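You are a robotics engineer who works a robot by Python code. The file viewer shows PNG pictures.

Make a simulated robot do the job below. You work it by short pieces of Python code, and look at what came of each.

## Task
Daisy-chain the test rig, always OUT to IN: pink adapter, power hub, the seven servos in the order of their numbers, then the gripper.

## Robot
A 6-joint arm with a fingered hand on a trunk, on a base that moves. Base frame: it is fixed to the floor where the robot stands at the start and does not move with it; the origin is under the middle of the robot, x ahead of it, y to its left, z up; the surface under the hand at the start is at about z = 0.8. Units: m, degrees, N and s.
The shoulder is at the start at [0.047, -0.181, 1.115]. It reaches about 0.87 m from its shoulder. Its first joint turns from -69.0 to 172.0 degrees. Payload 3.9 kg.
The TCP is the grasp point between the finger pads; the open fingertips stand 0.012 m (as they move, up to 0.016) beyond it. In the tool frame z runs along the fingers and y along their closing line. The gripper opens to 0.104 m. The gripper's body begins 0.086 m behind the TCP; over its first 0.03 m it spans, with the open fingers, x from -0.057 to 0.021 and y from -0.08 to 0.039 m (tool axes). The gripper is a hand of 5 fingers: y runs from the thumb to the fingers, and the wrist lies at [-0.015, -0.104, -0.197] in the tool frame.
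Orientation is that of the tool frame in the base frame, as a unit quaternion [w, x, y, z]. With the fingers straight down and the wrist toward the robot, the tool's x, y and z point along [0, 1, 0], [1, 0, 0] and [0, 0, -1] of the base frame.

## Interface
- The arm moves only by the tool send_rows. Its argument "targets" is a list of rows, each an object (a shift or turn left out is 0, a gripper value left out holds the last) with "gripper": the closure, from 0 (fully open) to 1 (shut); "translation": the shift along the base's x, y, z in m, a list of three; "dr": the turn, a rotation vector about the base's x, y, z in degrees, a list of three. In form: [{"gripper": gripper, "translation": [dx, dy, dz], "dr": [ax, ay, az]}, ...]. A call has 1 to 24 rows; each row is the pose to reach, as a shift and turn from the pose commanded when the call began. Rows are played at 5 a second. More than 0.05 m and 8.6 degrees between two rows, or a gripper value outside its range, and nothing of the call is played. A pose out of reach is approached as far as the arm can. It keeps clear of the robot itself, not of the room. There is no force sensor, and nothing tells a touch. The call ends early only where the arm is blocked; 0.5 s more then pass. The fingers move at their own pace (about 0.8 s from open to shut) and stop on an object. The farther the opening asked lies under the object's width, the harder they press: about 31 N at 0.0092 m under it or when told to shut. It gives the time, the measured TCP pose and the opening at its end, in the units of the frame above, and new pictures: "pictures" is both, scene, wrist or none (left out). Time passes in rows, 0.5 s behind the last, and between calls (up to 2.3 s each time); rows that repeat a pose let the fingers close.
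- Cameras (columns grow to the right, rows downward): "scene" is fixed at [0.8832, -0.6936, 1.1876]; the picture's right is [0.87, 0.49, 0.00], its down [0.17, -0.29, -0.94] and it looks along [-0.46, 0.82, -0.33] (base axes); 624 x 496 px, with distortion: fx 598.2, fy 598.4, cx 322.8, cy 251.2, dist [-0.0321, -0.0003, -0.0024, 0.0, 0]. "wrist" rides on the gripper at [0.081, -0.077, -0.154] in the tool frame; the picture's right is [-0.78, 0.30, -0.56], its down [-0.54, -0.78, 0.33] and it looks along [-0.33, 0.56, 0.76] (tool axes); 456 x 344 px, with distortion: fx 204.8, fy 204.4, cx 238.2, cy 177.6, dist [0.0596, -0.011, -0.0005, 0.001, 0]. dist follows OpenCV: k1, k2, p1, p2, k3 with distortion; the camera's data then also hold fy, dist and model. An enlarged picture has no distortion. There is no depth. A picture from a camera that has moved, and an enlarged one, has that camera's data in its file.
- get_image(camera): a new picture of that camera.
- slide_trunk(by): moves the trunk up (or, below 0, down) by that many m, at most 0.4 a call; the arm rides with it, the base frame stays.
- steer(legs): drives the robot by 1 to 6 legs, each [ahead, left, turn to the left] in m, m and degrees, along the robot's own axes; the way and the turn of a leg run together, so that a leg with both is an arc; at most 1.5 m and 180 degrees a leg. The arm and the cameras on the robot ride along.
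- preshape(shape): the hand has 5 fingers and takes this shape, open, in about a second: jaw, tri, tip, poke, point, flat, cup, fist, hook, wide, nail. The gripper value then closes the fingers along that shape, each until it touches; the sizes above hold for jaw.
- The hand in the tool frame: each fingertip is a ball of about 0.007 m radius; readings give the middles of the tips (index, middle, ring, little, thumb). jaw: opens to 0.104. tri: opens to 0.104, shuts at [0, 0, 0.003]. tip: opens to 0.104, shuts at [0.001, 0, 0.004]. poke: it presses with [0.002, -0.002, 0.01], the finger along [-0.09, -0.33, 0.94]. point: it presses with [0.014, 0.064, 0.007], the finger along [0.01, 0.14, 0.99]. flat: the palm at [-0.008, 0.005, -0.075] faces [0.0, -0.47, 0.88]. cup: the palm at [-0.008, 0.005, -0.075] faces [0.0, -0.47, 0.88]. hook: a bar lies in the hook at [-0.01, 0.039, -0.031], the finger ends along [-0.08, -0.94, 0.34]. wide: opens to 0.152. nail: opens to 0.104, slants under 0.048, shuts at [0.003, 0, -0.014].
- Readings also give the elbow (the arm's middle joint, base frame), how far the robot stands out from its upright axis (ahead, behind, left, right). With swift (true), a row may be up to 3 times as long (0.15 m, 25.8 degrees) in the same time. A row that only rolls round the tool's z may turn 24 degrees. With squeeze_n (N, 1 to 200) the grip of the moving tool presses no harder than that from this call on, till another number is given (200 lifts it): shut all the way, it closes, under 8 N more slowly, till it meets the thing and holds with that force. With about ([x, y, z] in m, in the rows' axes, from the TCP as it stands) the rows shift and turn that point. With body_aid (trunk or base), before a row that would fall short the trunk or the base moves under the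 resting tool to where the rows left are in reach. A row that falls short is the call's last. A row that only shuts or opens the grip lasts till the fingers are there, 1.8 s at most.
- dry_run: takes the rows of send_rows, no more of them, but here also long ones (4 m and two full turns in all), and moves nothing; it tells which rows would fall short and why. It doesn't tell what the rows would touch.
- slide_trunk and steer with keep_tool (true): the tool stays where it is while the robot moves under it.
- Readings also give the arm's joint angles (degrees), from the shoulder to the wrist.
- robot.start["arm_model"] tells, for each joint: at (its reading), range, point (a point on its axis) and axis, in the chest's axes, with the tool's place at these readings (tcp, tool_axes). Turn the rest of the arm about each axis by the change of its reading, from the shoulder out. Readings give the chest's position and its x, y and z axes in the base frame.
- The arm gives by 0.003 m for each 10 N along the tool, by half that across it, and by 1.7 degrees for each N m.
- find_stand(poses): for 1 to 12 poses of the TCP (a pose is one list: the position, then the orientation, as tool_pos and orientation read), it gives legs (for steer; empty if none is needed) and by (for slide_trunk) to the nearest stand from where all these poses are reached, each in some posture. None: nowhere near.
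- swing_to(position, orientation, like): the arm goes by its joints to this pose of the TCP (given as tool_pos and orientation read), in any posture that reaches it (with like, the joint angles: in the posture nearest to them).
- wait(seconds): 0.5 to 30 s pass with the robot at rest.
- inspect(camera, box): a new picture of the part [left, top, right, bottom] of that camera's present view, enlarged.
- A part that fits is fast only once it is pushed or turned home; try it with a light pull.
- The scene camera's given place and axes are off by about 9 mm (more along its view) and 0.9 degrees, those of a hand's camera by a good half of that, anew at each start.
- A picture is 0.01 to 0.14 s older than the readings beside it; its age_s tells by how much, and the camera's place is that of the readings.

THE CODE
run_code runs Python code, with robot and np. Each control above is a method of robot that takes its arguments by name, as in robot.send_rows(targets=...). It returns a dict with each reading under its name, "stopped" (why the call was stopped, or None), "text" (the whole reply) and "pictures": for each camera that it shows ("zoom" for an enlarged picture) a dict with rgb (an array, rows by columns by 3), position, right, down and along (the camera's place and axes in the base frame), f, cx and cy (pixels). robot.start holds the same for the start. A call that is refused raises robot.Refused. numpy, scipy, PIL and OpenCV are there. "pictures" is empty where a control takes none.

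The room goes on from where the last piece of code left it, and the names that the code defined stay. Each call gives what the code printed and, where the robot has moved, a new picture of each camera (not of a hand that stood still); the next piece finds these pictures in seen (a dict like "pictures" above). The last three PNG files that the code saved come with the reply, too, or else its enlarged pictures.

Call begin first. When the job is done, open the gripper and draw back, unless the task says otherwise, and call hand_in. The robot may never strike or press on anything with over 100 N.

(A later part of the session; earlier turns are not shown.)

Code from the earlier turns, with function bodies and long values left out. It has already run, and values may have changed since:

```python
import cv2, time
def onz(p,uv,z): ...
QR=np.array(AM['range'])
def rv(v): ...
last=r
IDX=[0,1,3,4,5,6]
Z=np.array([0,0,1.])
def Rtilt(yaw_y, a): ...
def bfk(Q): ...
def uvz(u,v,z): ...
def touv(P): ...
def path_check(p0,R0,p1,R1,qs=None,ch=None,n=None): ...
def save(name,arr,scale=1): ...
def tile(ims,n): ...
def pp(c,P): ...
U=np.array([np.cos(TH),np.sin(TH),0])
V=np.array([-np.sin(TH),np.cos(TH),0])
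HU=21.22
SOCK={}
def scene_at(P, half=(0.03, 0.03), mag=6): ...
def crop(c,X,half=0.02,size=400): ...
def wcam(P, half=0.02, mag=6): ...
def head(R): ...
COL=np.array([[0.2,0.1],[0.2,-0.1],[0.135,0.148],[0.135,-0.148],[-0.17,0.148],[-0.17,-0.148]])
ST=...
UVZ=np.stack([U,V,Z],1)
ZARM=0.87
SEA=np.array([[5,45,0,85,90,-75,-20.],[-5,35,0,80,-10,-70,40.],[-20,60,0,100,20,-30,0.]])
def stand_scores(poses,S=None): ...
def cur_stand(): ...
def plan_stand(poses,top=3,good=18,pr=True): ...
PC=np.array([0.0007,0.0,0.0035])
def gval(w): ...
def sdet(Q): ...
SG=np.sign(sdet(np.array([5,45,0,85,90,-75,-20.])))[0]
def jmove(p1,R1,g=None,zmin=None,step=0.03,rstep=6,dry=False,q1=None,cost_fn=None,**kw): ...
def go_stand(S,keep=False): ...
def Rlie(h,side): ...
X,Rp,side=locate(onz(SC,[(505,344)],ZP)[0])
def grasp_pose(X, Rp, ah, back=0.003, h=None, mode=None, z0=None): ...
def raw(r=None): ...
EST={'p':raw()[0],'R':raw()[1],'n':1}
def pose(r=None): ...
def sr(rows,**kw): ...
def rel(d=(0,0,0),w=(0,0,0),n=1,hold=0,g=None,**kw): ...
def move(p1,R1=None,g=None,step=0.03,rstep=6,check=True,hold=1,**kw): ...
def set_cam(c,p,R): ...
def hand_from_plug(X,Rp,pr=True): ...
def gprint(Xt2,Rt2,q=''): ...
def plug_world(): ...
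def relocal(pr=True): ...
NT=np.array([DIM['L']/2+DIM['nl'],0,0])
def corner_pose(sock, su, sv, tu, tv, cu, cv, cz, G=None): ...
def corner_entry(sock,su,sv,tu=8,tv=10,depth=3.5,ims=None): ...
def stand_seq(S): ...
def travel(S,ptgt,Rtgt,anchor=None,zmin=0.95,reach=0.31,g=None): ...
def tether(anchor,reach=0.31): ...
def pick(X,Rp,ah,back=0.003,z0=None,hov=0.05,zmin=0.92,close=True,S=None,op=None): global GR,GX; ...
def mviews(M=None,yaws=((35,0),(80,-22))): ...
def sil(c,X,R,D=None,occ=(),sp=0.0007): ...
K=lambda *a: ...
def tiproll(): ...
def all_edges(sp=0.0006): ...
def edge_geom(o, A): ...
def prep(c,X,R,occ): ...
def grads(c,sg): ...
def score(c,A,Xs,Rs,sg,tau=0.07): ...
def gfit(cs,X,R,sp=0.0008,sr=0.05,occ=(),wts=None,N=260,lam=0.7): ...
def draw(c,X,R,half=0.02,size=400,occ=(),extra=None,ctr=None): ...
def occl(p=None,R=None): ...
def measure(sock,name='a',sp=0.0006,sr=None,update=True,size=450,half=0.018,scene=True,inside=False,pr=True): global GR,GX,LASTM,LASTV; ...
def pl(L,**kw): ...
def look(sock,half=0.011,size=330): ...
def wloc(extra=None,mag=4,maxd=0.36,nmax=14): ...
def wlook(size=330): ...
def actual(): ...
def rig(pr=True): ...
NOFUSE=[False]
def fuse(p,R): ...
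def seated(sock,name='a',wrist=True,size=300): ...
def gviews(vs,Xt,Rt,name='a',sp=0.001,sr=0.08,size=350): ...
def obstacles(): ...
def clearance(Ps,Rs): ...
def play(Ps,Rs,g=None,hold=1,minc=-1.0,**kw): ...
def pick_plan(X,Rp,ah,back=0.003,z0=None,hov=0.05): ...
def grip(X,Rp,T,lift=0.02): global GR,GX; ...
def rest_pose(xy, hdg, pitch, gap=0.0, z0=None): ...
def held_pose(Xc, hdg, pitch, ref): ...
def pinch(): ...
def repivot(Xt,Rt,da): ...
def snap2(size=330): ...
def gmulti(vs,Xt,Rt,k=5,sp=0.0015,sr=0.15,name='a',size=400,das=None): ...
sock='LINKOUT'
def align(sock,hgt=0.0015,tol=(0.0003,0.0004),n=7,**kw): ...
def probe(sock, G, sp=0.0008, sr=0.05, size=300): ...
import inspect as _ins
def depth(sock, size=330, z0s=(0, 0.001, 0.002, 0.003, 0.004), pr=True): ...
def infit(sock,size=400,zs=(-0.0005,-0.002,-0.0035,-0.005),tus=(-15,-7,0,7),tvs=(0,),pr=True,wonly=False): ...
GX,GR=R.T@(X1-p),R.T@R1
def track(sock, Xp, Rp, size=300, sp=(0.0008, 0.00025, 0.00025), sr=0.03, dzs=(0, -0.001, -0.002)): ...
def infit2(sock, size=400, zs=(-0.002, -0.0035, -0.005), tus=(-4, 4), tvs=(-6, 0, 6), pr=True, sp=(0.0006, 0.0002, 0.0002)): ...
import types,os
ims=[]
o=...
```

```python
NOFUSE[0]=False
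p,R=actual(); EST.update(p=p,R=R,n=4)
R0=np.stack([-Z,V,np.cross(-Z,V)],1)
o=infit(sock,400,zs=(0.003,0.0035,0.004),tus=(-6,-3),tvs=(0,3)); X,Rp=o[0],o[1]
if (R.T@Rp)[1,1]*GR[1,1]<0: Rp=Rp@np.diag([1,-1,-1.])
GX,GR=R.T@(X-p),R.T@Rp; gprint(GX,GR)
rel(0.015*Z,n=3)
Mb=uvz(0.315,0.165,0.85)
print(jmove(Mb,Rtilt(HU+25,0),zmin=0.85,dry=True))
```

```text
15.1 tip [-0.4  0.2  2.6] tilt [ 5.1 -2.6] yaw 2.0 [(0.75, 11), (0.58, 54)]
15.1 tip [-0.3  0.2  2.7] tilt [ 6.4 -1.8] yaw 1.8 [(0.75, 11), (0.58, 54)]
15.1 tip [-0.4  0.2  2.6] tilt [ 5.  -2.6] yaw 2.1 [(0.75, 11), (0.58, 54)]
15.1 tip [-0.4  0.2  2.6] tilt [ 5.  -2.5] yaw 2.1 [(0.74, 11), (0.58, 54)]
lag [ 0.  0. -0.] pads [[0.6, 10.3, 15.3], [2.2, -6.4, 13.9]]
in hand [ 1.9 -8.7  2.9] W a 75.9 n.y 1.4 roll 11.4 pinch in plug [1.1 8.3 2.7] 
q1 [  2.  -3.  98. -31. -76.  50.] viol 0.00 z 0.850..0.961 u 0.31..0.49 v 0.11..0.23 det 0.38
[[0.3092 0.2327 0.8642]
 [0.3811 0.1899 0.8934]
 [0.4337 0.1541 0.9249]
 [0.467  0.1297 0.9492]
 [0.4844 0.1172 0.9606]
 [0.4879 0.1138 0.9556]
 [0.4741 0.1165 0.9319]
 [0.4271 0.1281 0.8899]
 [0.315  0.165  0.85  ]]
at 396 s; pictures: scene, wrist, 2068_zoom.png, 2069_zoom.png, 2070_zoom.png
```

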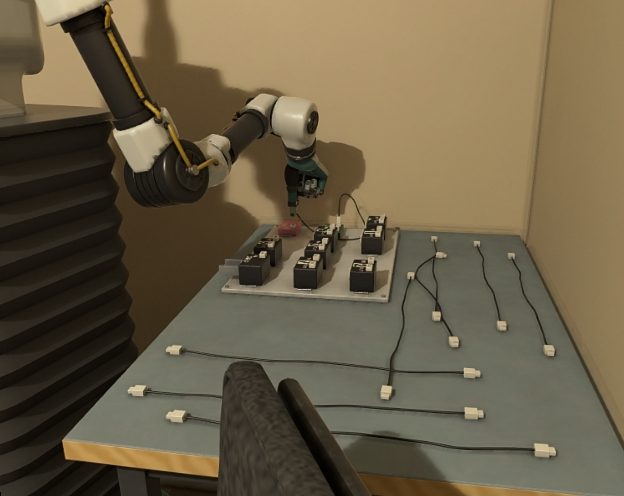

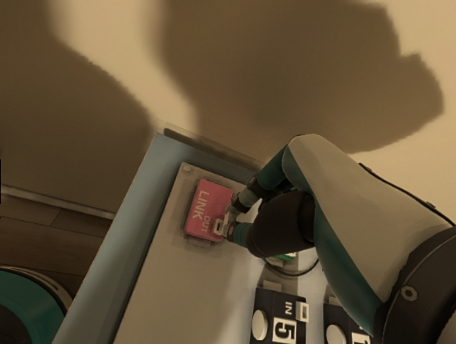

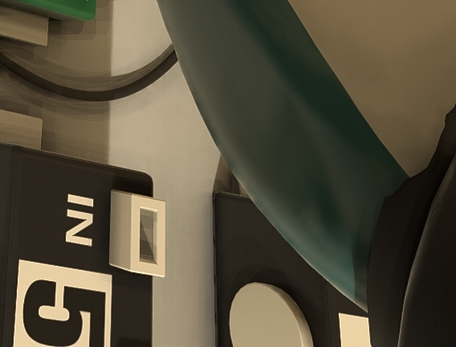

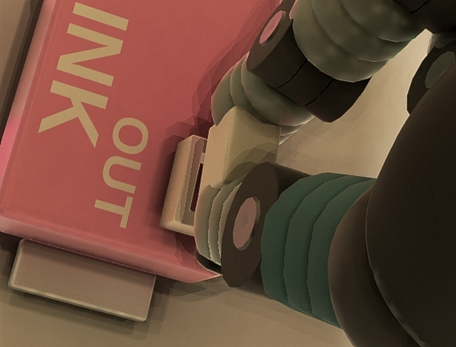

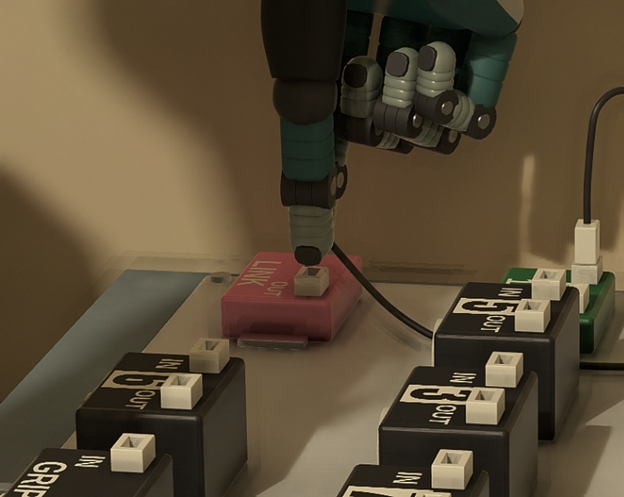

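```python
p0,R0=pose()
for v_ in (0.165,0.14):
  for z_ in (0.85,0.865):
    for y in (20,35,50,65,120,140,160):
        Mb=uvz(0.32,v_,z_); c=path_check(p0,R0,Mb,Rtilt(HU+y,0)); print(v_,z_,y,c[0],np.round(c[2][IDX]) if c[2] is not None else None, round(float(SG*sdet(c[2])[0]),2), clearance([Mb],[Rtilt(HU+y,0)]))
print(QR)
```

```text
0.165 0.85 20 True [  4.  -3.  96. -33. -78.  54.] 0.86 (27.2, '5', 0)
0.165 0.85 35 True [  1.  -0. 101. -24. -73.  40.] 0.76 (29.5, '5', 10)
0.165 0.85 50 True [ -1.   4. 105. -11. -70.  26.] 0.69 (30.8, '5', 12)
0.165 0.85 65 True [ -3.  10. 107.   2. -68.  13.] 0.65 (30.6, '5', 12)
0.165 0.85 120 True [  4.  27. 100.  52. -75. -42.] 0.7 (32.3, '5', 4)
0.165 0.85 140 True [ 11.  27.  93.  61. -86. -62.] 0.79 (26.3, '5', 4)
0.165 0.85 160 True [ 19.  25.  83.  62. -99. -82.] 0.84 (22.6, '5', 4)
0.165 0.865 20 True [  4.  -4.  99. -33. -80.  53.] 0.83 (36.6, '5', 0)
0.165 0.865 35 True [  1.  -0. 103. -23. -75.  39.] 0.74 (38.8, '5', 0)
0.165 0.865 50 True [ -1.   4. 107. -11. -72.  26.] 0.67 (42.3, '5', 0)
0.165 0.865 65 True [ -2.  10. 109.   3. -70.  13.] 0.63 (44.4, '5', 12)
0.165 0.865 120 True [  4.  28. 103.  53. -76. -40.] 0.67 (41.0, '5', 4)
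0.165 0.865 140 True [ 11.  28.  95.  62. -87. -60.] 0.76 (36.2, '5', 4)
0.165 0.865 160 True [  19.   26.   86.   63. -100.  -79.] 0.82 (33.3, '5', 4)
0.14 0.85 20 True [ -0.  -2. 101. -32. -78.  54.] 0.79 (27.2, '5', 0)
0.14 0.85 35 True [ -3.   1. 105. -22. -73.  40.] 0.69 (29.5, '5', 10)
0.14 0.85 50 True [ -6.   6. 109. -10. -70.  27.] 0.62 (30.8, '5', 12)
0.14 0.85 65 True [ -7.  12. 111.   4. -67.  14.] 0.58 (28.7, '6', 4)
0.14 0.85 120 True [ -1.  31. 105.  55. -72. -40.] 0.62 (32.3, '5', 4)
0.14 0.85 140 True [  6.  31.  97.  64. -83. -61.] 0.72 (26.3, '5', 4)
0.14 0.85 160 True [ 14.  28.  89.  65. -98. -80.] 0.8 (22.6, '5', 4)
0.14 0.865 20 True [  0.  -3. 103. -32. -81.  52.] 0.76 (36.6, '5', 0)
0.14 0.865 35 True [ -3.   1. 108. -22. -76.  39.] 0.67 (38.8, '5', 0)
0.14 0.865 50 True [ -5.   6. 111. -10. -72.  27.] 0.6 (40.2, '6IN', 4)
0.14 0.865 65 True [ -7.  13. 113.   4. -70.  15.] 0.55 (37.2, '6IN', 4)
0.14 0.865 120 True [ -1.  33. 107.  56. -73. -38.] 0.58 (41.0, '5', 4)
0.14 0.865 140 True [  6.  33. 100.  65. -84. -58.] 0.69 (36.2, '5', 4)
0.14 0.865 160 True [ 14.  29.  91.  67. -99. -77.] 0.77 (33.3, '5', 4)
[[ -66.  170.]
 [ -23.  147.]
 [   0.    0.]
 [   2.  144.]
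 [-164.  164.]
 [-115.  115.]
 [-172.  172.]]
at 396 s; pictures: none, as the robot has not moved
```

```python
move(uvz(0.32,0.16,0.855),Rtilt(HU+20,0),step=0.012,rstep=8)
def side(size=500,half=0.022):
    p,R=pose(); c=p+R@np.array([0,-0.004,-0.002]); s=scene_at([c],(0.03,0.03)); k=crop(s,c,half,size); im=np.clip(k['rgb'].astype(float)*210/np.percentile(k['rgb'],99),0,255).astype(np.uint8)
    for x,y in pp(k,p+np.array(last['fingertips'])[[0,4]]@R.T): cv2.circle(im,(int(x*16),int(y*16)),30,(0,255,255),-1,cv2.LINE_AA,4)
    return im
relocal(); ims=[side()]; print(tiproll(),last['grip_width'],last['fingertips'])
for sq in (3,10,6):
    rel(n=1,hold=4,g=1,squeeze_n=sq); ims.append(side()); print(sq,tiproll(),last['grip_width'],np.array(last['fingertips'])[[0,4]]*1000)
save('a',tile(ims,2))
```

```text
["out of reach, approached as far as the arm can: row 8 (row 8: the arm would meet the robot's body; short by 0.007 m and 6.0 degrees)"]
t: 397.7
tool_pos: [0.2369, 0.271, 0.8554]
orientation: [-0.009, 0.364, 0.931, -0.004]
grip_width: 0.0
shape: tip
fingertips: [[0.0025, -0.0002, 0.0027], [-0.0091, -0.0035, -0.0529], [-0.0245, -0.0055, -0.061], [-0.0362, -0.0071, -0.0674], [-0.0032, -0.0172, 0.0041]]
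joint angles: [2.9, -2.5, 0.0, 99.6, -28.9, -76.9, 48.1]
elbow: [0.1495, -0.1125, 0.9892]
out of reach, approached as far as the arm can: row 8 (row 8: the arm would meet the robot's body; short by 0.007 m and 6.0 degrees)
joints allow a turn about the tool's z of: [80.0, -160.0]
trunk travel left (down, up): [-0.424, 0.033]
robot x, y, heading: [-0.0085, -0.1826, 95.2]
stands out: [0.476, 0.308, 0.284, 0.349]
chest position: [-0.0059, -0.2167, 1.3225]
chest axes: [[-0.0924, 0.9957, -0.0038], [-0.9957, -0.0924, 0.0019], [0.0015, 0.004, 1.0]]
Traceback (most recent call last):
  File "code136", line 1, in <module>
    move(uvz(0.32,0.16,0.855),Rtilt(HU+20,0),step=0.012,rstep=8)
    ~~~~^^^^^^^^^^^^^^^^^^^^^^^^^^^^^^^^^^^^^^^^^^^^^^^^^^^^^^^^
  File "code51", line 49, in move
    return play([p0+a*(p1-p0) for a in s],[rv(w*a)@R0 for a in s],g,hold,**kw)
  File "code99", line 25, in play
    return _play(Ps,Rs,g,hold,**kw)
  File "code51", line 40, in play
    if r['stopped'] or r.get('short') or np.linalg.norm(raw()[0]-Ps[j-1])>0.015: print(r['text']); raise RuntimeError('off track')
                                                                                                   ^^^^^^^^^^^^^^^^^^^^^^^^^^^^^^^
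RuntimeError: off track
at 398 s; pictures: scene, wrist
```

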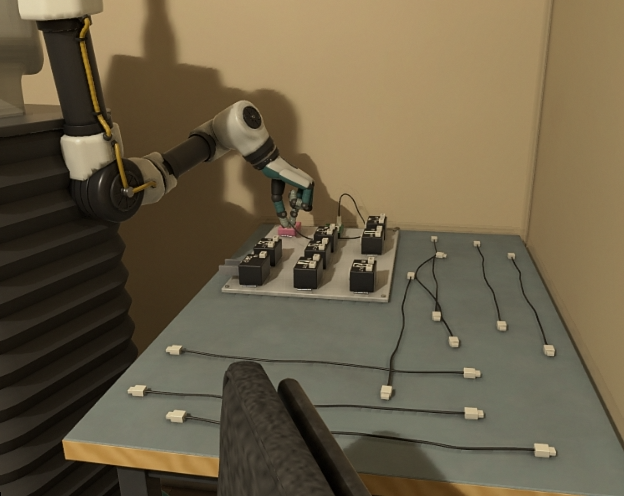

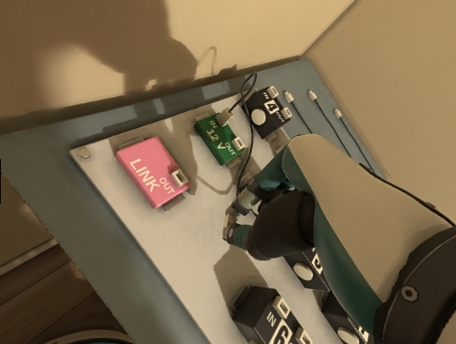

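```python
def side(size=500,half=0.022):
    p,R=pose(); c=p+R@np.array([0,-0.004,-0.002]); s=scene_at([c],(0.03,0.03)); k=crop(s,c,half,size); im=np.clip(k['rgb'].astype(float)*210/np.percentile(k['rgb'],99),0,255).astype(np.uint8)
    for x,y in pp(k,p+np.array(last['fingertips'])[[0,4]]@R.T): cv2.circle(im,(int(x*16),int(y*16)),30,(0,255,255),-1,cv2.LINE_AA,4)
    return im
relocal(); ims=[side()]; print(tiproll(),last['grip_width'],np.array(last['fingertips'])[[0,4]]*1000)
for sq in (3,1.5,4):
    rel(n=1,hold=4,g=1,squeeze_n=sq); ims.append(side()); print(sq,tiproll(),last['grip_width'],(np.array(last['fingertips'])[[0,4]]*1000).tolist())
save('a',tile(ims,2))
```

```text
reloc [ 1.2 -0.2  0.4] 11 0.12
tips d 18.0 roll 17.5 ny 7.8 0.0 [[  2.5  -0.2   2.7]
 [ -3.2 -17.2   4.1]]
3 tips d 18.0 roll 17.5 ny 7.8 0.0 [[2.5, -0.2, 2.7], [-3.2, -17.2, 4.1000000000000005]]
1.5 tips d 17.7 roll 17.6 ny 3.7 0.0 [[2.2, 2.0, 4.5], [-3.2, -14.9, 4.7]]
4 tips d 17.7 roll 17.6 ny 3.7 0.0 [[2.2, 2.0, 4.5], [-3.2, -14.9, 4.7]]
at 401 s; pictures: scene, wrist, a.png
```

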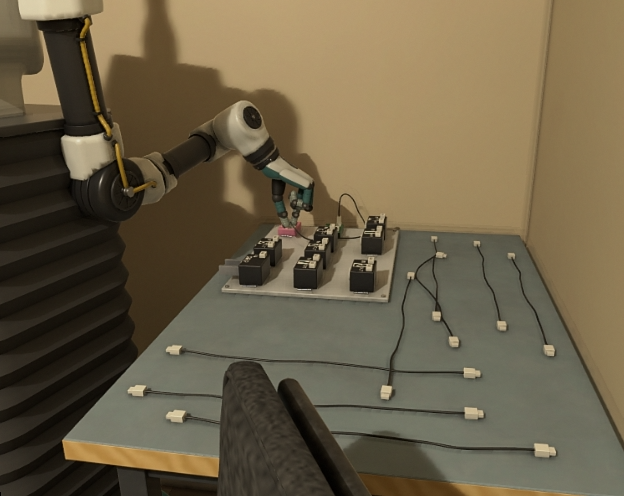

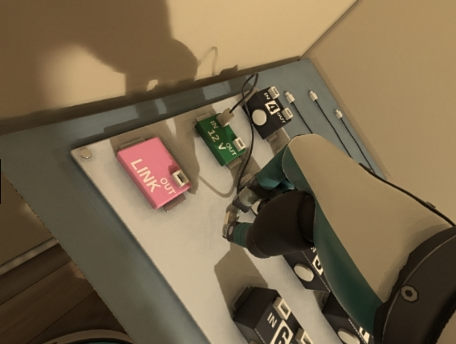

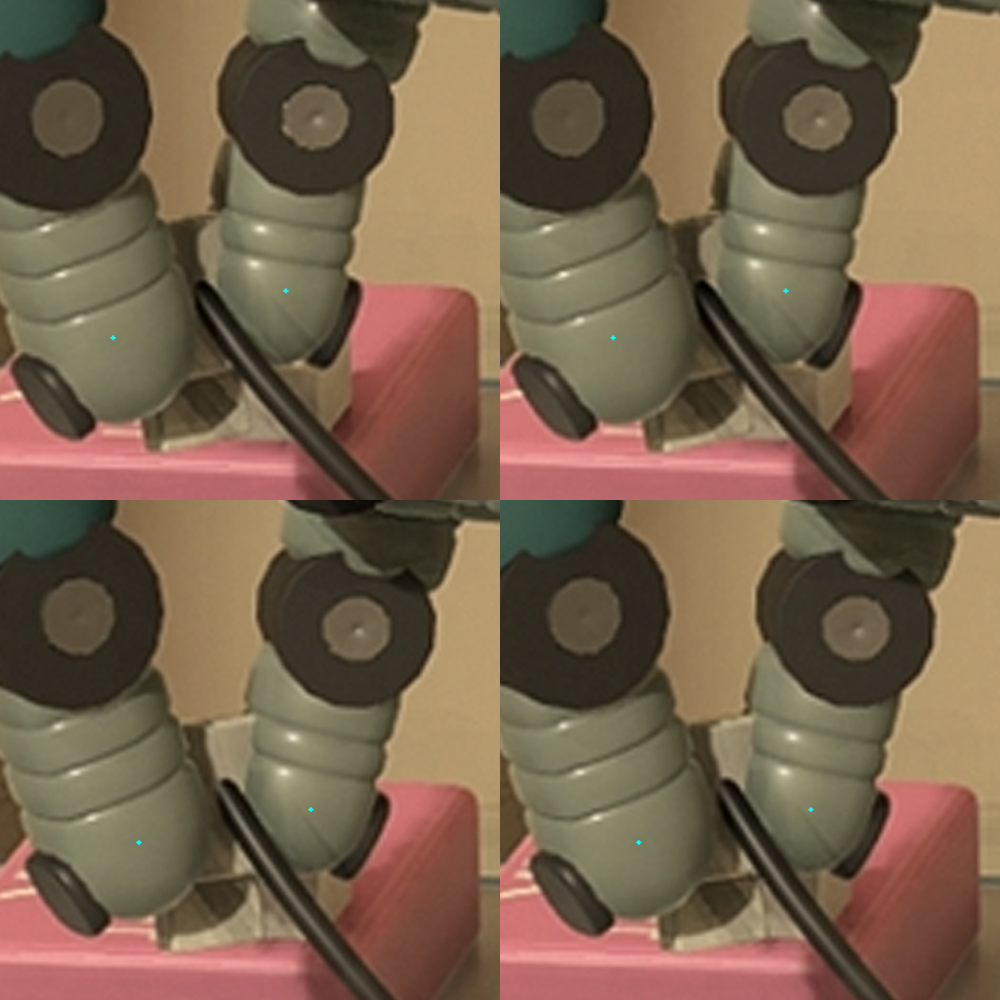

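```python
rel(n=1,hold=1,g=1,squeeze_n=6)
pi_,Ri_=SOCK['LINKOUT']+0.018*Z,Rtilt(HU+90,-10)
for h in (-30,-15,0,15,30):
    for ah in (60,75):
        Rs=Rtilt(HU+h+90,ah); ps=uvz(0.262,0.165,0.815)-Rs@PC
        S,sc,Qs=plan_stand([(ps,Rs),(pi_,Ri_)],1,pr=False); sc0=stand_scores([(ps,Rs),(pi_,Ri_)],cur_stand()[None])[0]
        print(h,ah,S.round(3),round(sc),round(sc0[0]),[q[IDX].round().astype(int).tolist() for q in Qs],clearance([ps],[Rs]))
print(np.unique(ST[:,2]),np.unique(ST[:,3]),ST[:,0].min(),ST[:,0].max(),ST[:,1].min(),ST[:,1].max(),len(ST))
save('a',side())
```

```text
-30 60 [-0.074 -0.167 95.2    0.199] -99 -99 [[0, 0, 0, 0, 0, 0], [0, 0, 0, 0, 0, 0]] (5.6, 'board', 0)
-30 75 [-0.074 -0.167 95.2    0.199] -99 -99 [[0, 0, 0, 0, 0, 0], [0, 0, 0, 0, 0, 0]] (1.8, 'board', 0)
-15 60 [ -0.16   -0.218 115.      0.   ] -48 -99 [[-55, 136, 136, 31, -97, 106], [0, 0, 0, 0, 0, 0]] (5.7, 'board', 0)
-15 75 [-0.074 -0.167 95.2    0.199] -99 -99 [[0, 0, 0, 0, 0, 0], [0, 0, 0, 0, 0, 0]] (2.0, 'board', 0)
0 60 [ -0.16   -0.218 115.      0.   ] -29 -99 [[-56, 117, 137, 2, -100, 86], [0, 0, 0, 0, 0, 0]] (7.4, 'board', 0)
0 75 [-0.074 -0.167 95.2    0.199] -99 -99 [[0, 0, 0, 0, 0, 0], [0, 0, 0, 0, 0, 0]] (4.9, 'board', 0)
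15 60 [ -0.16   -0.218 115.      0.2  ] 18 -99 [[-20, 17, 87, -64, -34, 25], [-7, 52, 88, 62, -44, 1]] (6.4, 'board', 4)
15 75 [-0.074 -0.167 95.2    0.199] -99 -99 [[0, 0, 0, 0, 0, 0], [0, 0, 0, 0, 0, 0]] (2.5, 'board', 4)
30 60 [ -0.08  -0.17 115.     0.2 ] 13 -99 [[-32, 14, 96, -79, -22, 32], [-22, 50, 107, 43, -41, 22]] (6.4, 'board', 4)
30 75 [-0.074 -0.167 95.2    0.199] -99 -99 [[0, 0, 0, 0, 0, 0], [0, 0, 0, 0, 0, 0]] (2.2, 'board', 4)
[ 25.  35.  45.  55.  65.  75.  85.  95. 105. 115.] [0.  0.1 0.2] -0.16 0.015 -0.36 0.019999999999999907 912
at 402 s; pictures: scene, wrist, a.png
```

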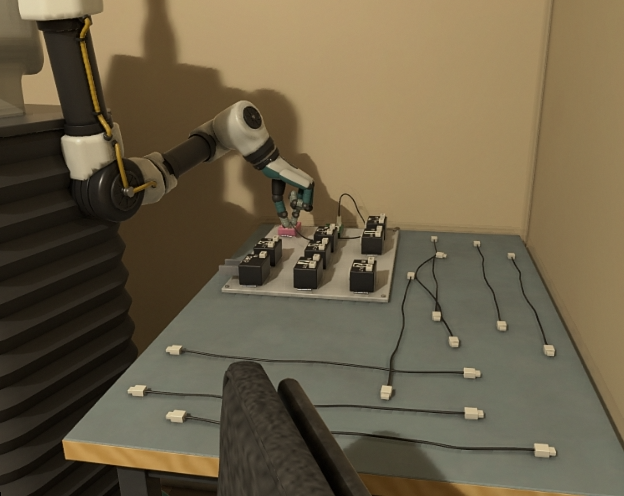

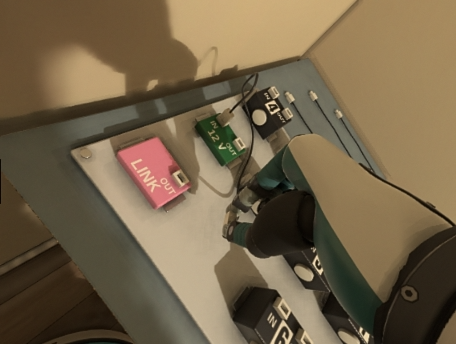

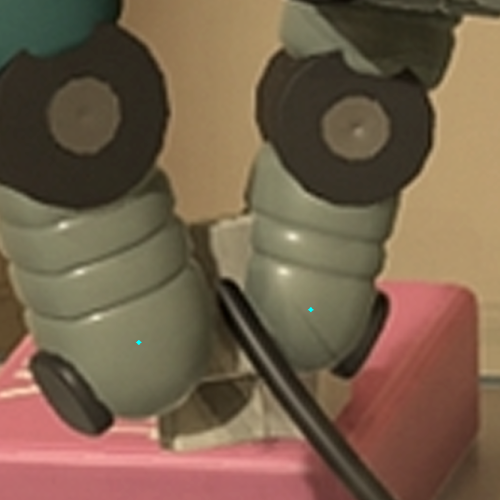

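```python
def env_ok(Q,cp,cR):
    p,R,pts,_=bfk(Q); W=np.einsum('nij,nkj->nki',cR,pts)+cp[:,None]; T=W@UVZ; ok=np.ones(len(Q),bool)
    chain=np.concatenate([T[:,2:],(T[:,3:4]+T[:,4:5])/2],1); rad=np.array([0.075,0.065,0.05,0.05,0.05])
    ok&=(chain[...,0]+rad<0.79).all(1)&(chain[...,1]+rad<0.325).all(1)
    ok&=~((chain[...,0]>0.36-rad)&(chain[...,1]<-0.52+rad)&(chain[...,2]<1.0+rad)).any(1)
    ok&=((chain[...,2]-rad>0.825)|(chain[...,0]+rad<0.19)).all(1)
    onb=(chain[...,0]>0.27-rad)&(chain[...,0]<0.52+rad*0.5)&(chain[...,1]>-0.09-rad)
    ok&=~(onb&(chain[...,2]-rad<ZARM)).any(1)
    e=pts[:,2]; ok&=(e[:,1]<-0.27)|(e[:,2]>-0.15)|(e[:,0]>0.3)
    return ok
for h in (0,15,30,40):
    for ah in (65,75):
        Rs=Rtilt(HU+h+90,ah); ps=uvz(0.262,0.165,0.815)-Rs@PC
        S,sc,Qs=plan_stand([(ps,Rs),(pi_,Ri_)],1,pr=False)
        print(h,ah,S.round(3),round(sc),[q[IDX].round().astype(int).tolist() for q in Qs],clearance([ps],[Rs]))
        S,sc,Qs=plan_stand([(ps,Rs)],1,pr=False)
        print('    only',S.round(3),round(sc),[q[IDX].round().astype(int).tolist() for q in Qs])
print(COL if len(str(COL))<600 else len(COL)); print(SEA, ZARM)
```

```text
0 65 [ -0.16   -0.218 115.      0.   ] -36 [[-60, 124, 136, 6, -104, 90], [0, 0, 0, 0, 0, 0]] (6.6, 'board', 0)
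    only [ -0.16   -0.218 115.      0.   ] -36 [[-60, 124, 136, 6, -104, 90]]
0 75 [-0.074 -0.167 95.2    0.199] -99 [[0, 0, 0, 0, 0, 0], [0, 0, 0, 0, 0, 0]] (4.9, 'board', 0)
    only [-0.074 -0.167 95.2    0.199] -99 [[0, 0, 0, 0, 0, 0]]
15 65 [ -0.16   -0.218 115.      0.2  ] 18 [[-19, 16, 84, -74, -34, 32], [-7, 52, 88, 62, -44, 1]] (5.1, 'board', 4)
    only [ -0.16   -0.218 115.      0.2  ] 24 [[-19, 16, 84, -74, -34, 32]]
15 75 [ -0.16   -0.265 115.      0.1  ] 14 [[-14, 16, 96, -68, -41, 12], [0, 62, 95, 65, -52, 10]] (2.5, 'board', 4)
    only [ -0.16   -0.265 115.      0.1  ] 23 [[-14, 16, 96, -68, -41, 12]]
30 65 [ -0.12   -0.218 115.      0.2  ] 16 [[-25, 20, 87, -86, -22, 41], [-9, 48, 94, 53, -46, 8]] (5.0, 'board', 4)
    only [ -0.08   -0.123 115.      0.2  ] 19 [[-40, 16, 96, -99, -27, 52]]
30 75 [-0.074 -0.167 95.2    0.199] -99 [[0, 0, 0, 0, 0, 0], [0, 0, 0, 0, 0, 0]] (2.2, 'board', 4)
    only [-0.074 -0.167 95.2    0.199] -99 [[0, 0, 0, 0, 0, 0]]
40 65 [ -0.08  -0.17 115.     0.2 ] 14 [[-35, 24, 93, -105, -18, 61], [-22, 50, 107, 43, -41, 22]] (5.0, 'board', 4)
    only [ -0.12   -0.123 115.      0.2  ] 18 [[-43, 33, 94, -110, -25, 75]]
40 75 [-0.074 -0.167 95.2    0.199] -99 [[0, 0, 0, 0, 0, 0], [0, 0, 0, 0, 0, 0]] (2.2, 'board', 4)
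    only [-0.074 -0.167 95.2    0.199] -99 [[0, 0, 0, 0, 0, 0]]
[[ 0.2    0.1  ]
 [ 0.2   -0.1  ]
 [ 0.135  0.148]
 [ 0.135 -0.148]
 [-0.17   0.148]
 [-0.17  -0.148]]
[[  5.  45.   0.  85.  90. -75. -20.]
 [ -5.  35.   0.  80. -10. -70.  40.]
 [-20.  60.   0. 100.  20. -30.   0.]] 0.87
at 402 s; pictures: none, as the robot has not moved
```

```python
p0,R0=pose()
for h in (20,30):
    for ah in (15,25,35,45):
        Mb=uvz(0.29,0.16,0.83); Rb=Rtilt(HU+h+90,ah); c=path_check(p0,R0,Mb,Rb); q=c[2]
        print(h,ah,c[0],np.round(q[IDX]), round(float(SG*sdet(q)[0]),2), clearance([Mb],[Rb]))
S=np.array([-0.16,-0.218,115,0.2])
for M_,R_ in ((uvz(0.3,0.16,0.86),Rtilt(HU+110,0)),(uvz(0.3,0.16,0.86),Rtilt(HU+110,25)),(uvz(0.3,0.16,0.86),Rtilt(HU+90,10))):
    sc,Qs=stand_scores([(M_,R_)],np.array(stand_seq(S))); print(sc.round(),Qs[0][:,IDX].round())
```

```text
20 15 True [ -6.  12. 109.  21. -64. -38.] 0.63 (25.1, 'board', 0)
20 25 True [ -9.   6. 109.  10. -57. -43.] 0.59 (24.0, 'board', 0)
20 35 True [-12.   0. 108.  -1. -47. -47.] 0.52 (22.7, 'board', 0)
20 45 True [-14.  -4. 105. -13. -36. -48.] 0.41 (21.1, 'board', 0)
30 15 True [ -5.  16. 108.  32. -66. -48.] 0.64 (25.1, 'board', 0)
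30 25 True [ -9.  11. 110.  21. -58. -53.] 0.59 (24.0, 'board', 0)
30 35 True [-12.   6. 110.  13. -49. -58.] 0.53 (22.7, 'board', 0)
30 45 True [-15.   1. 109.   5. -38. -63.] 0.44 (19.2, '6', 7)
[28. 28. 28. 17.  3.  6.  6.] [[ -1.  23. 109.  41. -74. -29.]
 [ -1.  22. 109.  41. -74. -29.]
 [ -1.  22. 109.  41. -74. -29.]
 [-16.  41. 115.  47. -56. -12.]
 [-45.  68. 116.  31. -23.  27.]
 [-29.  69. 101.  70. -28. -10.]
 [-29.  69. 101.  70. -28. -10.]]
[-99. -99. -99.  18.  10.   9.   9.] [[  0.   0.   0.   0.   0.   0.]
 [  0.   0.   0.   0.   0.   0.]
 [  0.   0.   0.   0.   0.   0.]
 [-20.  21. 119.   9. -55. -22.]
 [-36.  38. 121.  -0. -45.   9.]
 [-31.  53. 107.  13. -35.  11.]
 [-31.  53. 107.  13. -35.  11.]]
[-99. -99. -99.  19.  10.  11.  11.] [[  0.   0.   0.   0.   0.   0.]
 [  0.   0.   0.   0.   0.   0.]
 [  0.   0.   0.   0.   0.   0.]
 [-16.  23. 118.  11. -63.   3.]
 [-34.  42. 121.   6. -52.  33.]
 [-28.  55. 107.  21. -42.  31.]
 [-28.  55. 107.  21. -42.  31.]]
at 402 s; pictures: none, as the robot has not moved
```

```python
move(uvz(0.31,0.16,0.865),Rtilt(HU+105,10),step=0.012,rstep=8)
print(last['joint angles'])
go_stand(np.array([-0.16,-0.235,115,0.2]),keep=True); print(last['joint angles'],touv(pose()[0]),tiproll()); print(last['text'][-400:])
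relocal(); save('a',side())
```

```text
["out of reach, approached as far as the arm can: row 1 (row 1: the arm would meet the robot's body; short by 0.001 m and 6.0 degrees)"]
t: 402.1
tool_pos: [0.2369, 0.2722, 0.8554]
orientation: [-0.005, 0.355, 0.935, 0.0]
grip_width: 0.0
shape: tip
fingertips: [[0.0022, 0.002, 0.0045], [-0.0085, -0.0036, -0.0514], [-0.0253, -0.0064, -0.0596], [-0.0361, -0.0072, -0.0661], [-0.0032, -0.0149, 0.0047]]
joint angles: [2.7, -2.5, 0.0, 99.7, -28.8, -76.3, 47.0]
elbow: [0.1514, -0.1168, 0.9888]
out of reach, approached as far as the arm can: row 1 (row 1: the arm would meet the robot's body; short by 0.001 m and 6.0 degrees)
joints allow a turn about the tool's z of: [10.0, -150.0]
trunk travel left (down, up): [-0.424, 0.033]
robot x, y, heading: [-0.0085, -0.1826, 95.2]
stands out: [0.476, 0.308, 0.284, 0.349]
chest position: [-0.0057, -0.2166, 1.3225]
chest axes: [[-0.0924, 0.9957, -0.0039], [-0.9957, -0.0924, 0.002], [0.0016, 0.0041, 1.0]]
Traceback (most recent call last):
  File "code141", line 1, in <module>
    move(uvz(0.31,0.16,0.865),Rtilt(HU+105,10),step=0.012,rstep=8)
    ~~~~^^^^^^^^^^^^^^^^^^^^^^^^^^^^^^^^^^^^^^^^^^^^^^^^^^^^^^^^^^
  File "code51", line 49, in move
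    return play([p0+a*(p1-p0) for a in s],[rv(w*a)@R0 for a in s],g,hold,**kw)
  File "code99", line 25, in play
    return _play(Ps,Rs,g,hold,**kw)
  File "code51", line 40, in play
    if r['stopped'] or r.get('short') or np.linalg.norm(raw()[0]-Ps[j-1])>0.015: print(r['text']); raise RuntimeError('off track')
                                                                                                   ^^^^^^^^^^^^^^^^^^^^^^^^^^^^^^^
RuntimeError: off track
at 402 s; pictures: scene, wrist
```

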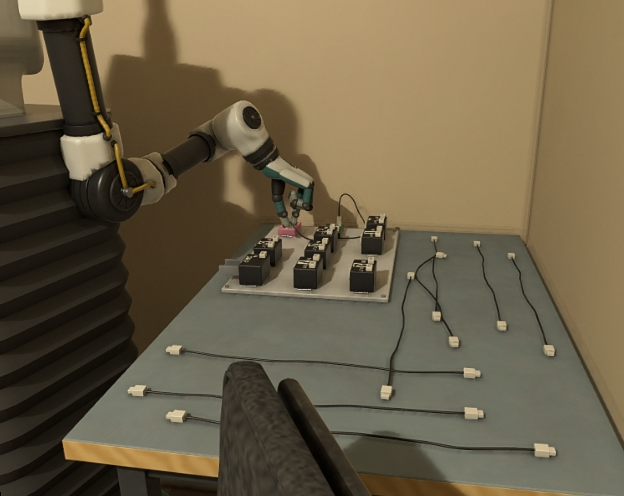

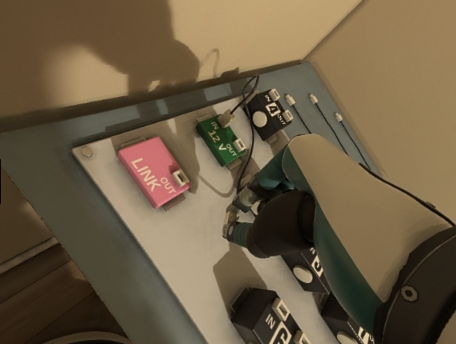

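```python
move(uvz(0.34,0.17,0.865),Rtilt(HU+45,-5),step=0.012,rstep=8); print(last['joint angles'])
move(uvz(0.32,0.16,0.865),Rtilt(HU+105,5),step=0.012,rstep=8)
print(last['joint angles'])
go_stand(np.array([-0.16,-0.235,115,0.2]),keep=True); print(last['joint angles'],touv(pose()[0]),tiproll()); print(last['text'][-400:])
relocal(); save('a',side())
```

```text
[-0.1, 8.6, 0.0, 105.8, -6.6, -71.8, 33.4]
[-2.4, 23.4, 0.0, 110.5, 34.6, -70.5, -25.0]
t: 409.1
tool_pos: [0.2427, 0.2614, 0.8647]
orientation: [0.042, -0.311, 0.949, 0.013]
grip_width: 0.0
shape: tip
fingertips: [[0.0022, 0.002, 0.0045], [-0.0085, -0.0036, -0.0514], [-0.0253, -0.0064, -0.0596], [-0.0361, -0.0072, -0.0661], [-0.0032, -0.0149, 0.0047]]
joint angles: [-41.0, 64.0, 0.0, 116.8, 25.0, -30.7, 28.2]
elbow: [0.4548, -0.0621, 1.1953]
trunk travel left (down, up): [-0.424, 0.033]
robot x, y, heading: [-0.01, -0.1845, 112.6]
stands out: [0.364, 0.308, 0.289, 0.561]
chest position: [0.0049, -0.2132, 1.3209]
chest axes: [[-0.3824, 0.924, -0.003], [-0.924, -0.3824, 0.0039], [0.0024, 0.0042, 1.0]]
cut short: leg 1
stand [ -0.076  -0.168 112.6     0.199]
[-41.0, 64.0, 0.0, 116.8, 25.0, -30.7, 28.2] [0.3209 0.1558 0.8647] tips d 17.7 roll 17.6 ny 3.7
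 [-0.0032, -0.0149, 0.0047]]
joint angles: [-41.0, 64.0, 0.0, 116.8, 25.0, -30.7, 28.2]
elbow: [0.4548, -0.0621, 1.1953]
trunk travel left (down, up): [-0.424, 0.033]
robot x, y, heading: [-0.01, -0.1845, 112.6]
stands out: [0.364, 0.308, 0.289, 0.561]
chest position: [0.0049, -0.2132, 1.3209]
chest axes: [[-0.3824, 0.924, -0.003], [-0.924, -0.3824, 0.0039], [0.0024, 0.0042, 1.0]]
cut short: leg 1
reloc [0.5 2.  0.3] 7 0.21
at 409 s; pictures: scene, wrist, a.png
```

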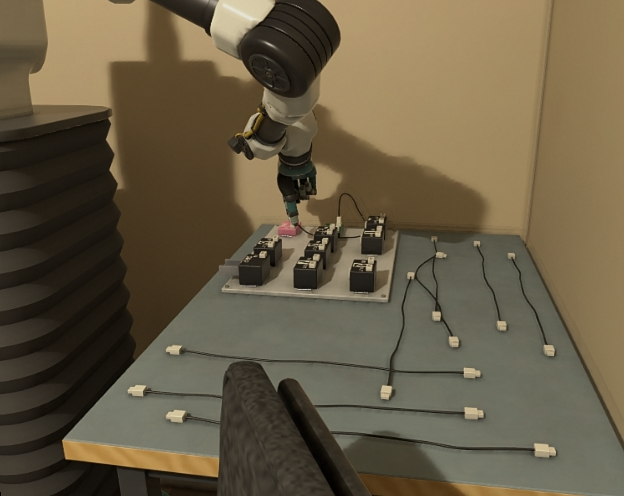

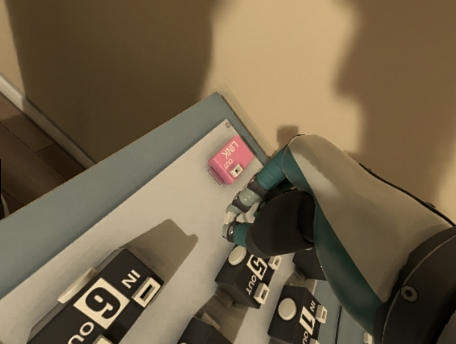

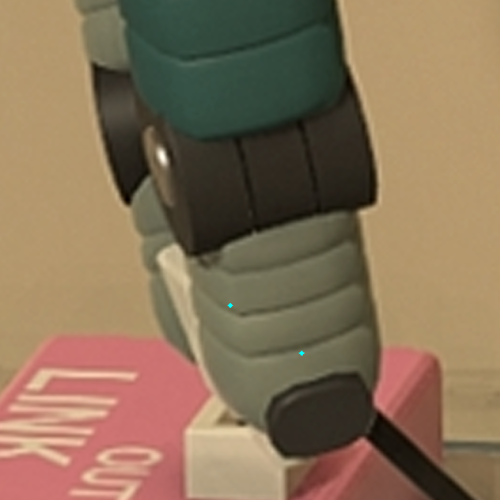

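```python
move(uvz(0.32,0.16,0.865),Rtilt(HU+105,22),step=0.012,rstep=5); print(last['joint angles'])
c=cur_stand(); go_stand(np.array([-0.16,-0.235,c[2],c[3]]),keep=True); print(last['joint angles'],touv(pose()[0]),tiproll())
p0,R0=pose()
for h in (15,22,30):
    for ah in (55,65,72):
        Rb=Rtilt(HU+h+90,ah); Mb=uvz(0.275,0.165,0.82); c=path_check(p0,R0,Mb,Rb); q=c[2]
        print(h,ah,c[0],np.round(q[IDX]), round(float(SG*sdet(q)[0]),2), clearance([Mb],[Rb]))
relocal(); save('a',side())
```

```text
[-32.8, 41.8, 0.0, 119.8, 5.1, -47.3, 12.0]
stand [ -0.161  -0.235 112.7     0.199]
[-19.7, 49.0, 0.0, 103.7, 22.8, -42.1, 1.4] [0.3196 0.1626 0.8657] tips d 17.8 roll 14.1 ny -0.6
15 55 True [-15.  18.  87. -48. -32.  12.] 0.41 (9.2, 'board', 0)
15 65 True [-14.  17.  81. -73. -31.  29.] 0.5 (7.3, 'board', 0)
15 72 True [-14.  17.  76. -88. -34.  39.] 0.61 (5.8, 'board', 0)
22 55 True [-18.  21.  88. -46. -25.  10.] 0.3 (9.2, 'board', 0)
22 65 True [-17.  21.  81. -76. -25.  35.] 0.38 (7.3, 'board', 0)
22 72 True [-17.  21.  77. -93. -28.  47.] 0.51 (5.8, 'board', 0)
30 55 True [-20.  25.  88. -43. -17.   8.] 0.17 (9.3, 'board', 0)
30 65 True [-20.  27.  81. -87. -18.  49.] 0.29 (7.3, 'board', 0)
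30 72 True [ -19.   27.   77. -104.  -22.   61.] 0.43 (5.9, 'board', 0)
reloc [-0.  -0.1 -1. ] 12 0.19
at 414 s; pictures: scene, wrist, a.png
```

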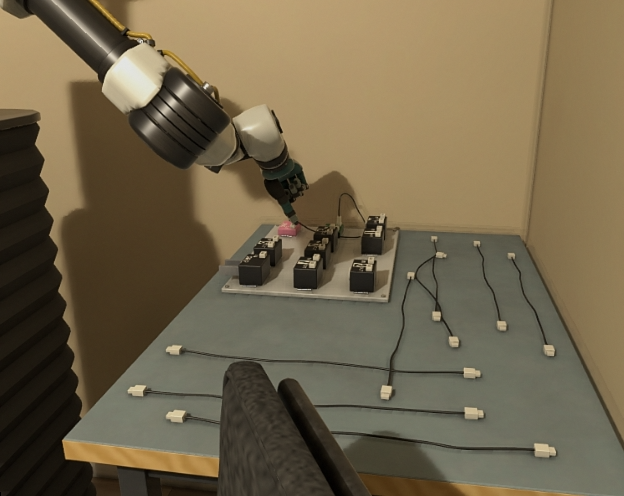

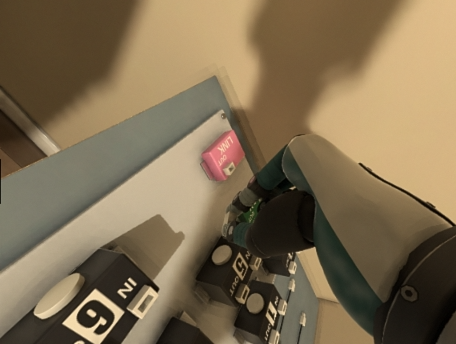

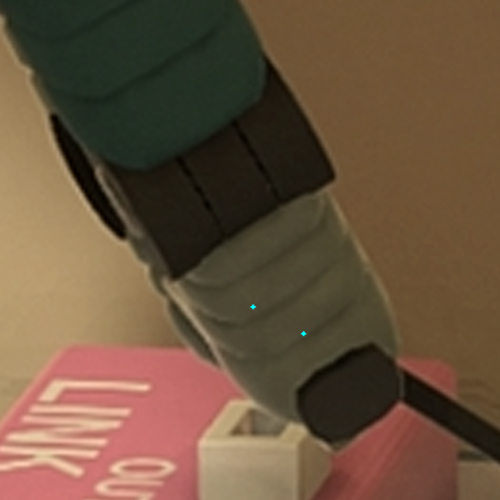

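```python
Rb=Rtilt(HU+105,65)
move(uvz(0.285,0.168,0.85),Rb,step=0.012,rstep=4); relocal()
move(uvz(0.275,0.168,0.826),Rb,step=0.008); relocal(); print(last['joint angles'],tiproll())
p,R=pose(); w=set_cam(wcam([p+R@GX],0.03),p,R)
save('a',tile([side(500,0.03),crop(w,p+R@GX,0.025,500)['rgb']],2))
```

```text
reloc failed 0
reloc failed 0
[-14.2, 16.7, 0.0, 82.1, -70.2, -31.8, 25.6] tips d 17.8 roll 14.1 ny -0.6
at 418 s; pictures: scene, wrist, a.png
```

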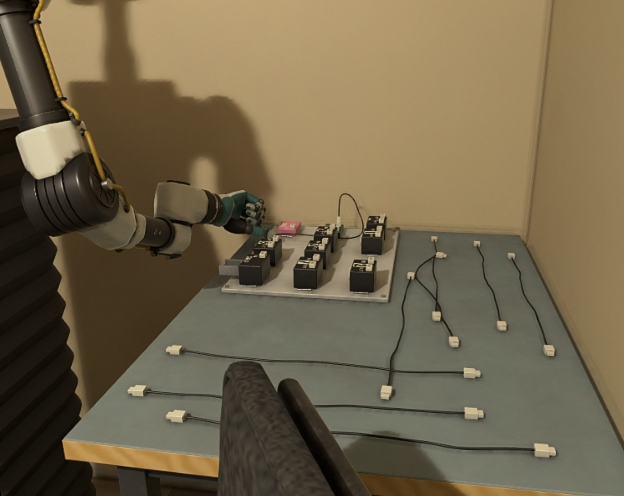

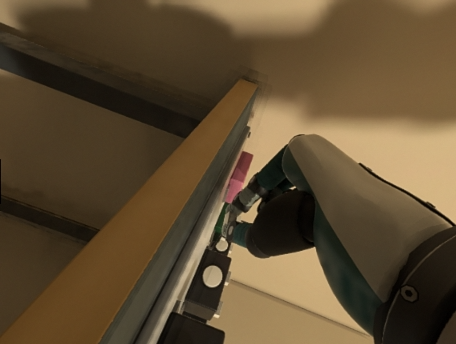

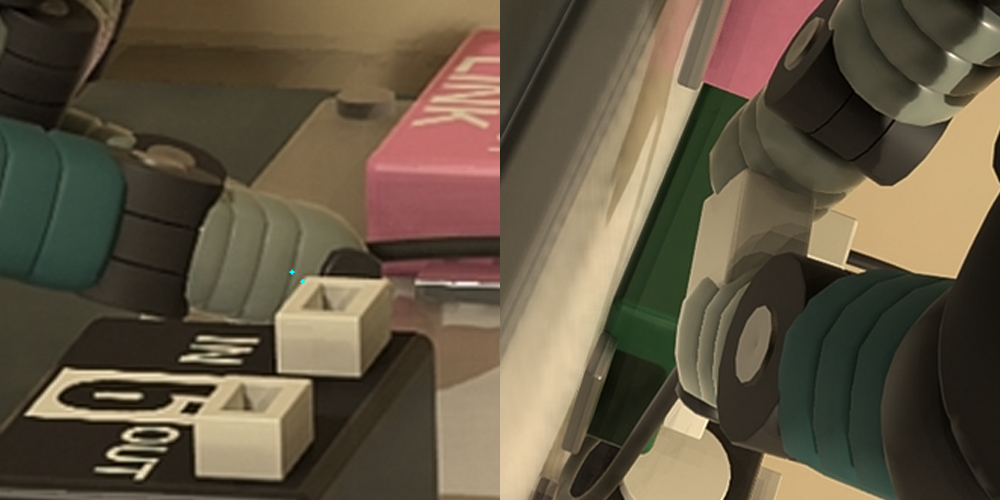

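```python
p,R=pose(); f=np.array(last['fingertips']); pc=p+R@(f[0]+f[4])/2; print(touv(pc))
rel((0.817-pc[2])*Z,n=4,hold=1); print(touv(pose()[0]),touv(raw()[0]))
ims=[]
p,R=pose(); ims.append(crop(wcam([p+R@PC],0.03),p+R@PC,0.025,450)['rgb'])
for w_ in (0.012,0.028):
    rel(n=1,hold=1,g=gval(w_)); print(w_,(np.array(last['fingertips'])[[0,4]]*1000).tolist(),last['grip_width']); ims.append(crop(wcam([p+R@PC],0.03),p+R@PC,0.025,450)['rgb'])
save('a',tile(ims,3))
```

```text
[0.2793 0.163  0.8241]
[0.2743 0.1685 0.8187] [0.2747 0.1685 0.8185]
0.012 [[0.4, 12.7, 4.1000000000000005], [-0.4, -14.200000000000001, 3.6]] 0.0119
0.028 [[1.2, 21.2, 3.4], [-0.1, -21.8, 2.9]] 0.0273
at 422 s; pictures: scene, wrist, a.png
```

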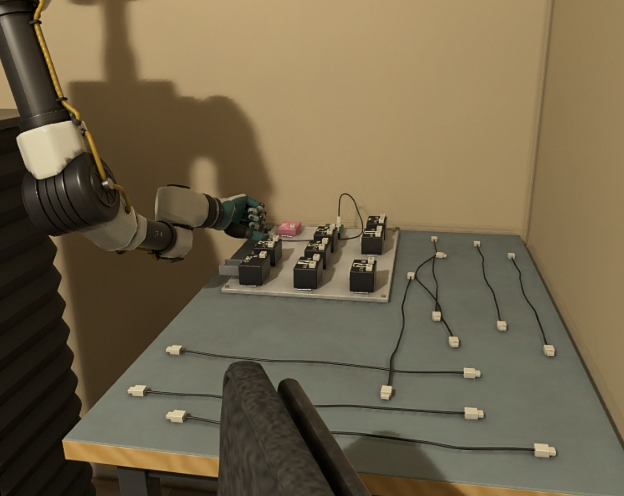

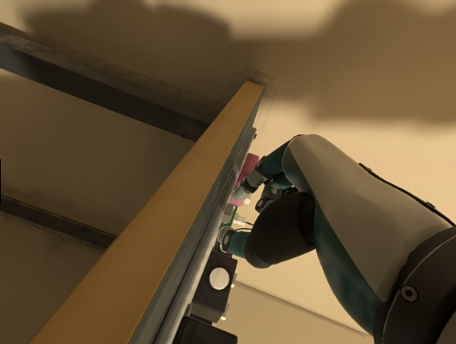

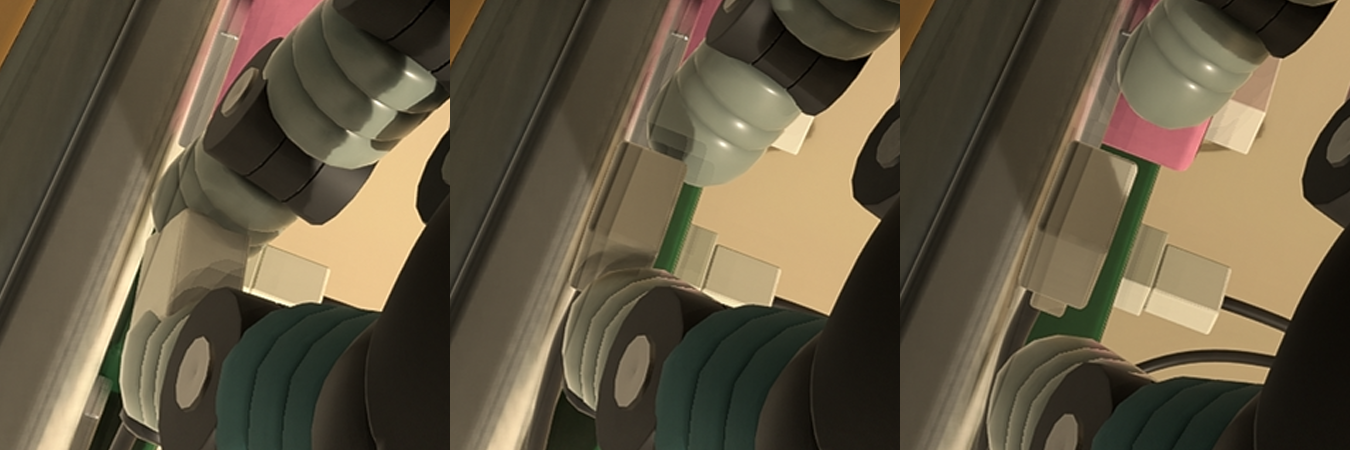

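```python
p,R=pose(); Xg=p+R@PC; Xg[2]=0.813
rel(0.02*Z,n=3); move(uvz(0.27,0.168,0.86),Rtilt(HU+105,35),step=0.012,rstep=5); w0=relocal()
p,R=pose(); w=set_cam(wcam([Xg],0.04),p,R); s=scene_at([Xg],(0.05,0.04))
save('a',tile([crop(s,Xg,0.04,600)['rgb'],crop(w,Xg,0.04,600)['rgb']],2))
```

```text
reloc [0.3 0.1 0.7] 7 0.07
at 424 s; pictures: scene, wrist, a.png
```

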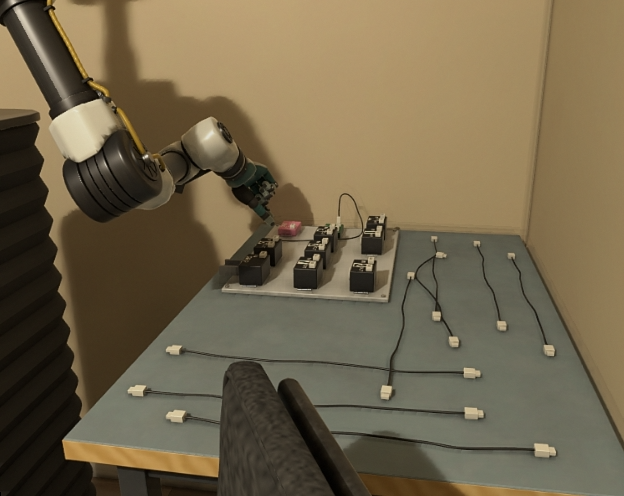

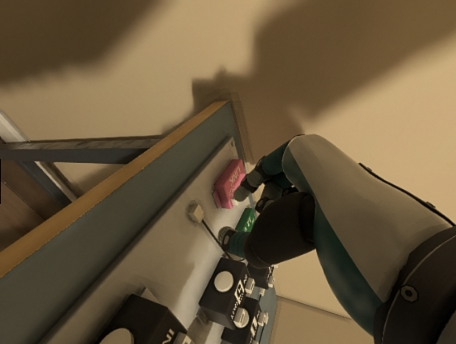

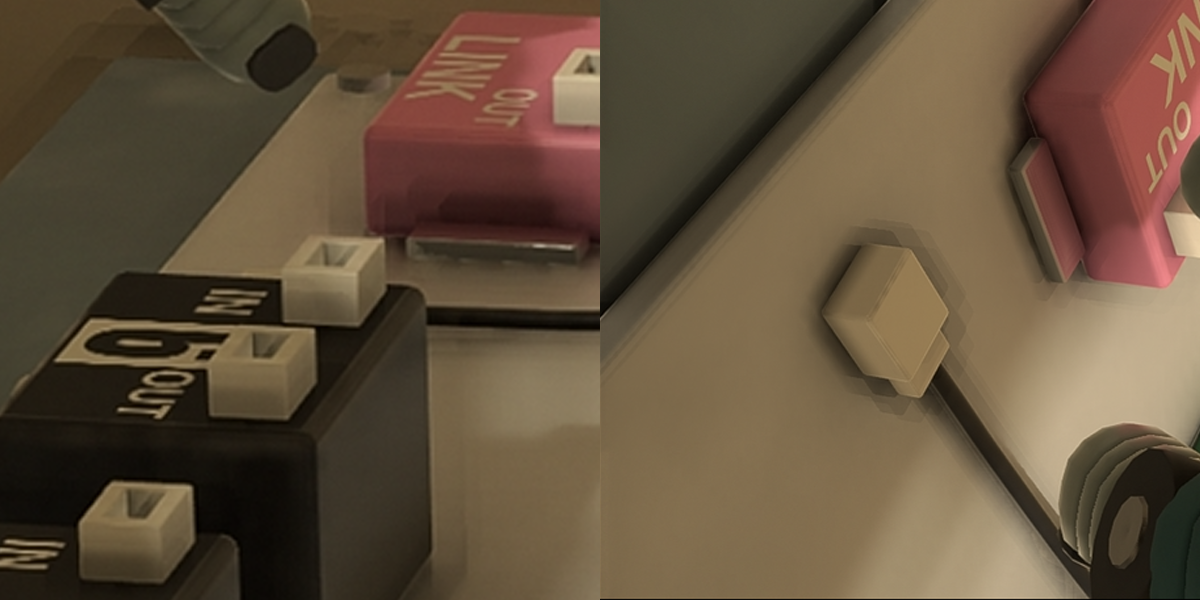

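```python
k=crop(w,Xg,0.04,600); X0=onz(k,[(285,315)],0.813)[0]; print(touv(X0))
move(uvz(0.285,0.168,0.855),Rtilt(HU+105,15),step=0.012,rstep=5); relocal(); p,R=pose(); w2=set_cam(wcam([X0],0.035),p,R)
best=None
for h in (-20,-10,0,10,20,30):
    X,Rp,q=gfit([w,w2],X0,Rlie(h,0),np.array([0.002,0.002,0.0004]),np.array([0.01,0.01,0.1]),(),N=160); s_=sum((a-0.25)*b for a,b in q)
    if best is None or s_>best[0]: best=(s_,X,Rp,q)
_,X,Rp,q=best; print(touv(X),head(Rp),q,Rp[2])
save('a',tile([draw(w,X,Rp,0.025,500),draw(w2,X,Rp,0.025,500)],2)); Xl,Rl=X,Rp
```

```text
[0.2766 0.1658 0.813 ]
reloc [0.  0.3 0.4] 7 0.15
[0.2764 0.1663 0.8131] 7.7594980343718305 [(0.56, 116), (0.6, 125)] [-0.0016 -0.0096  1.    ]
at 426 s; pictures: scene, wrist, a.png
```

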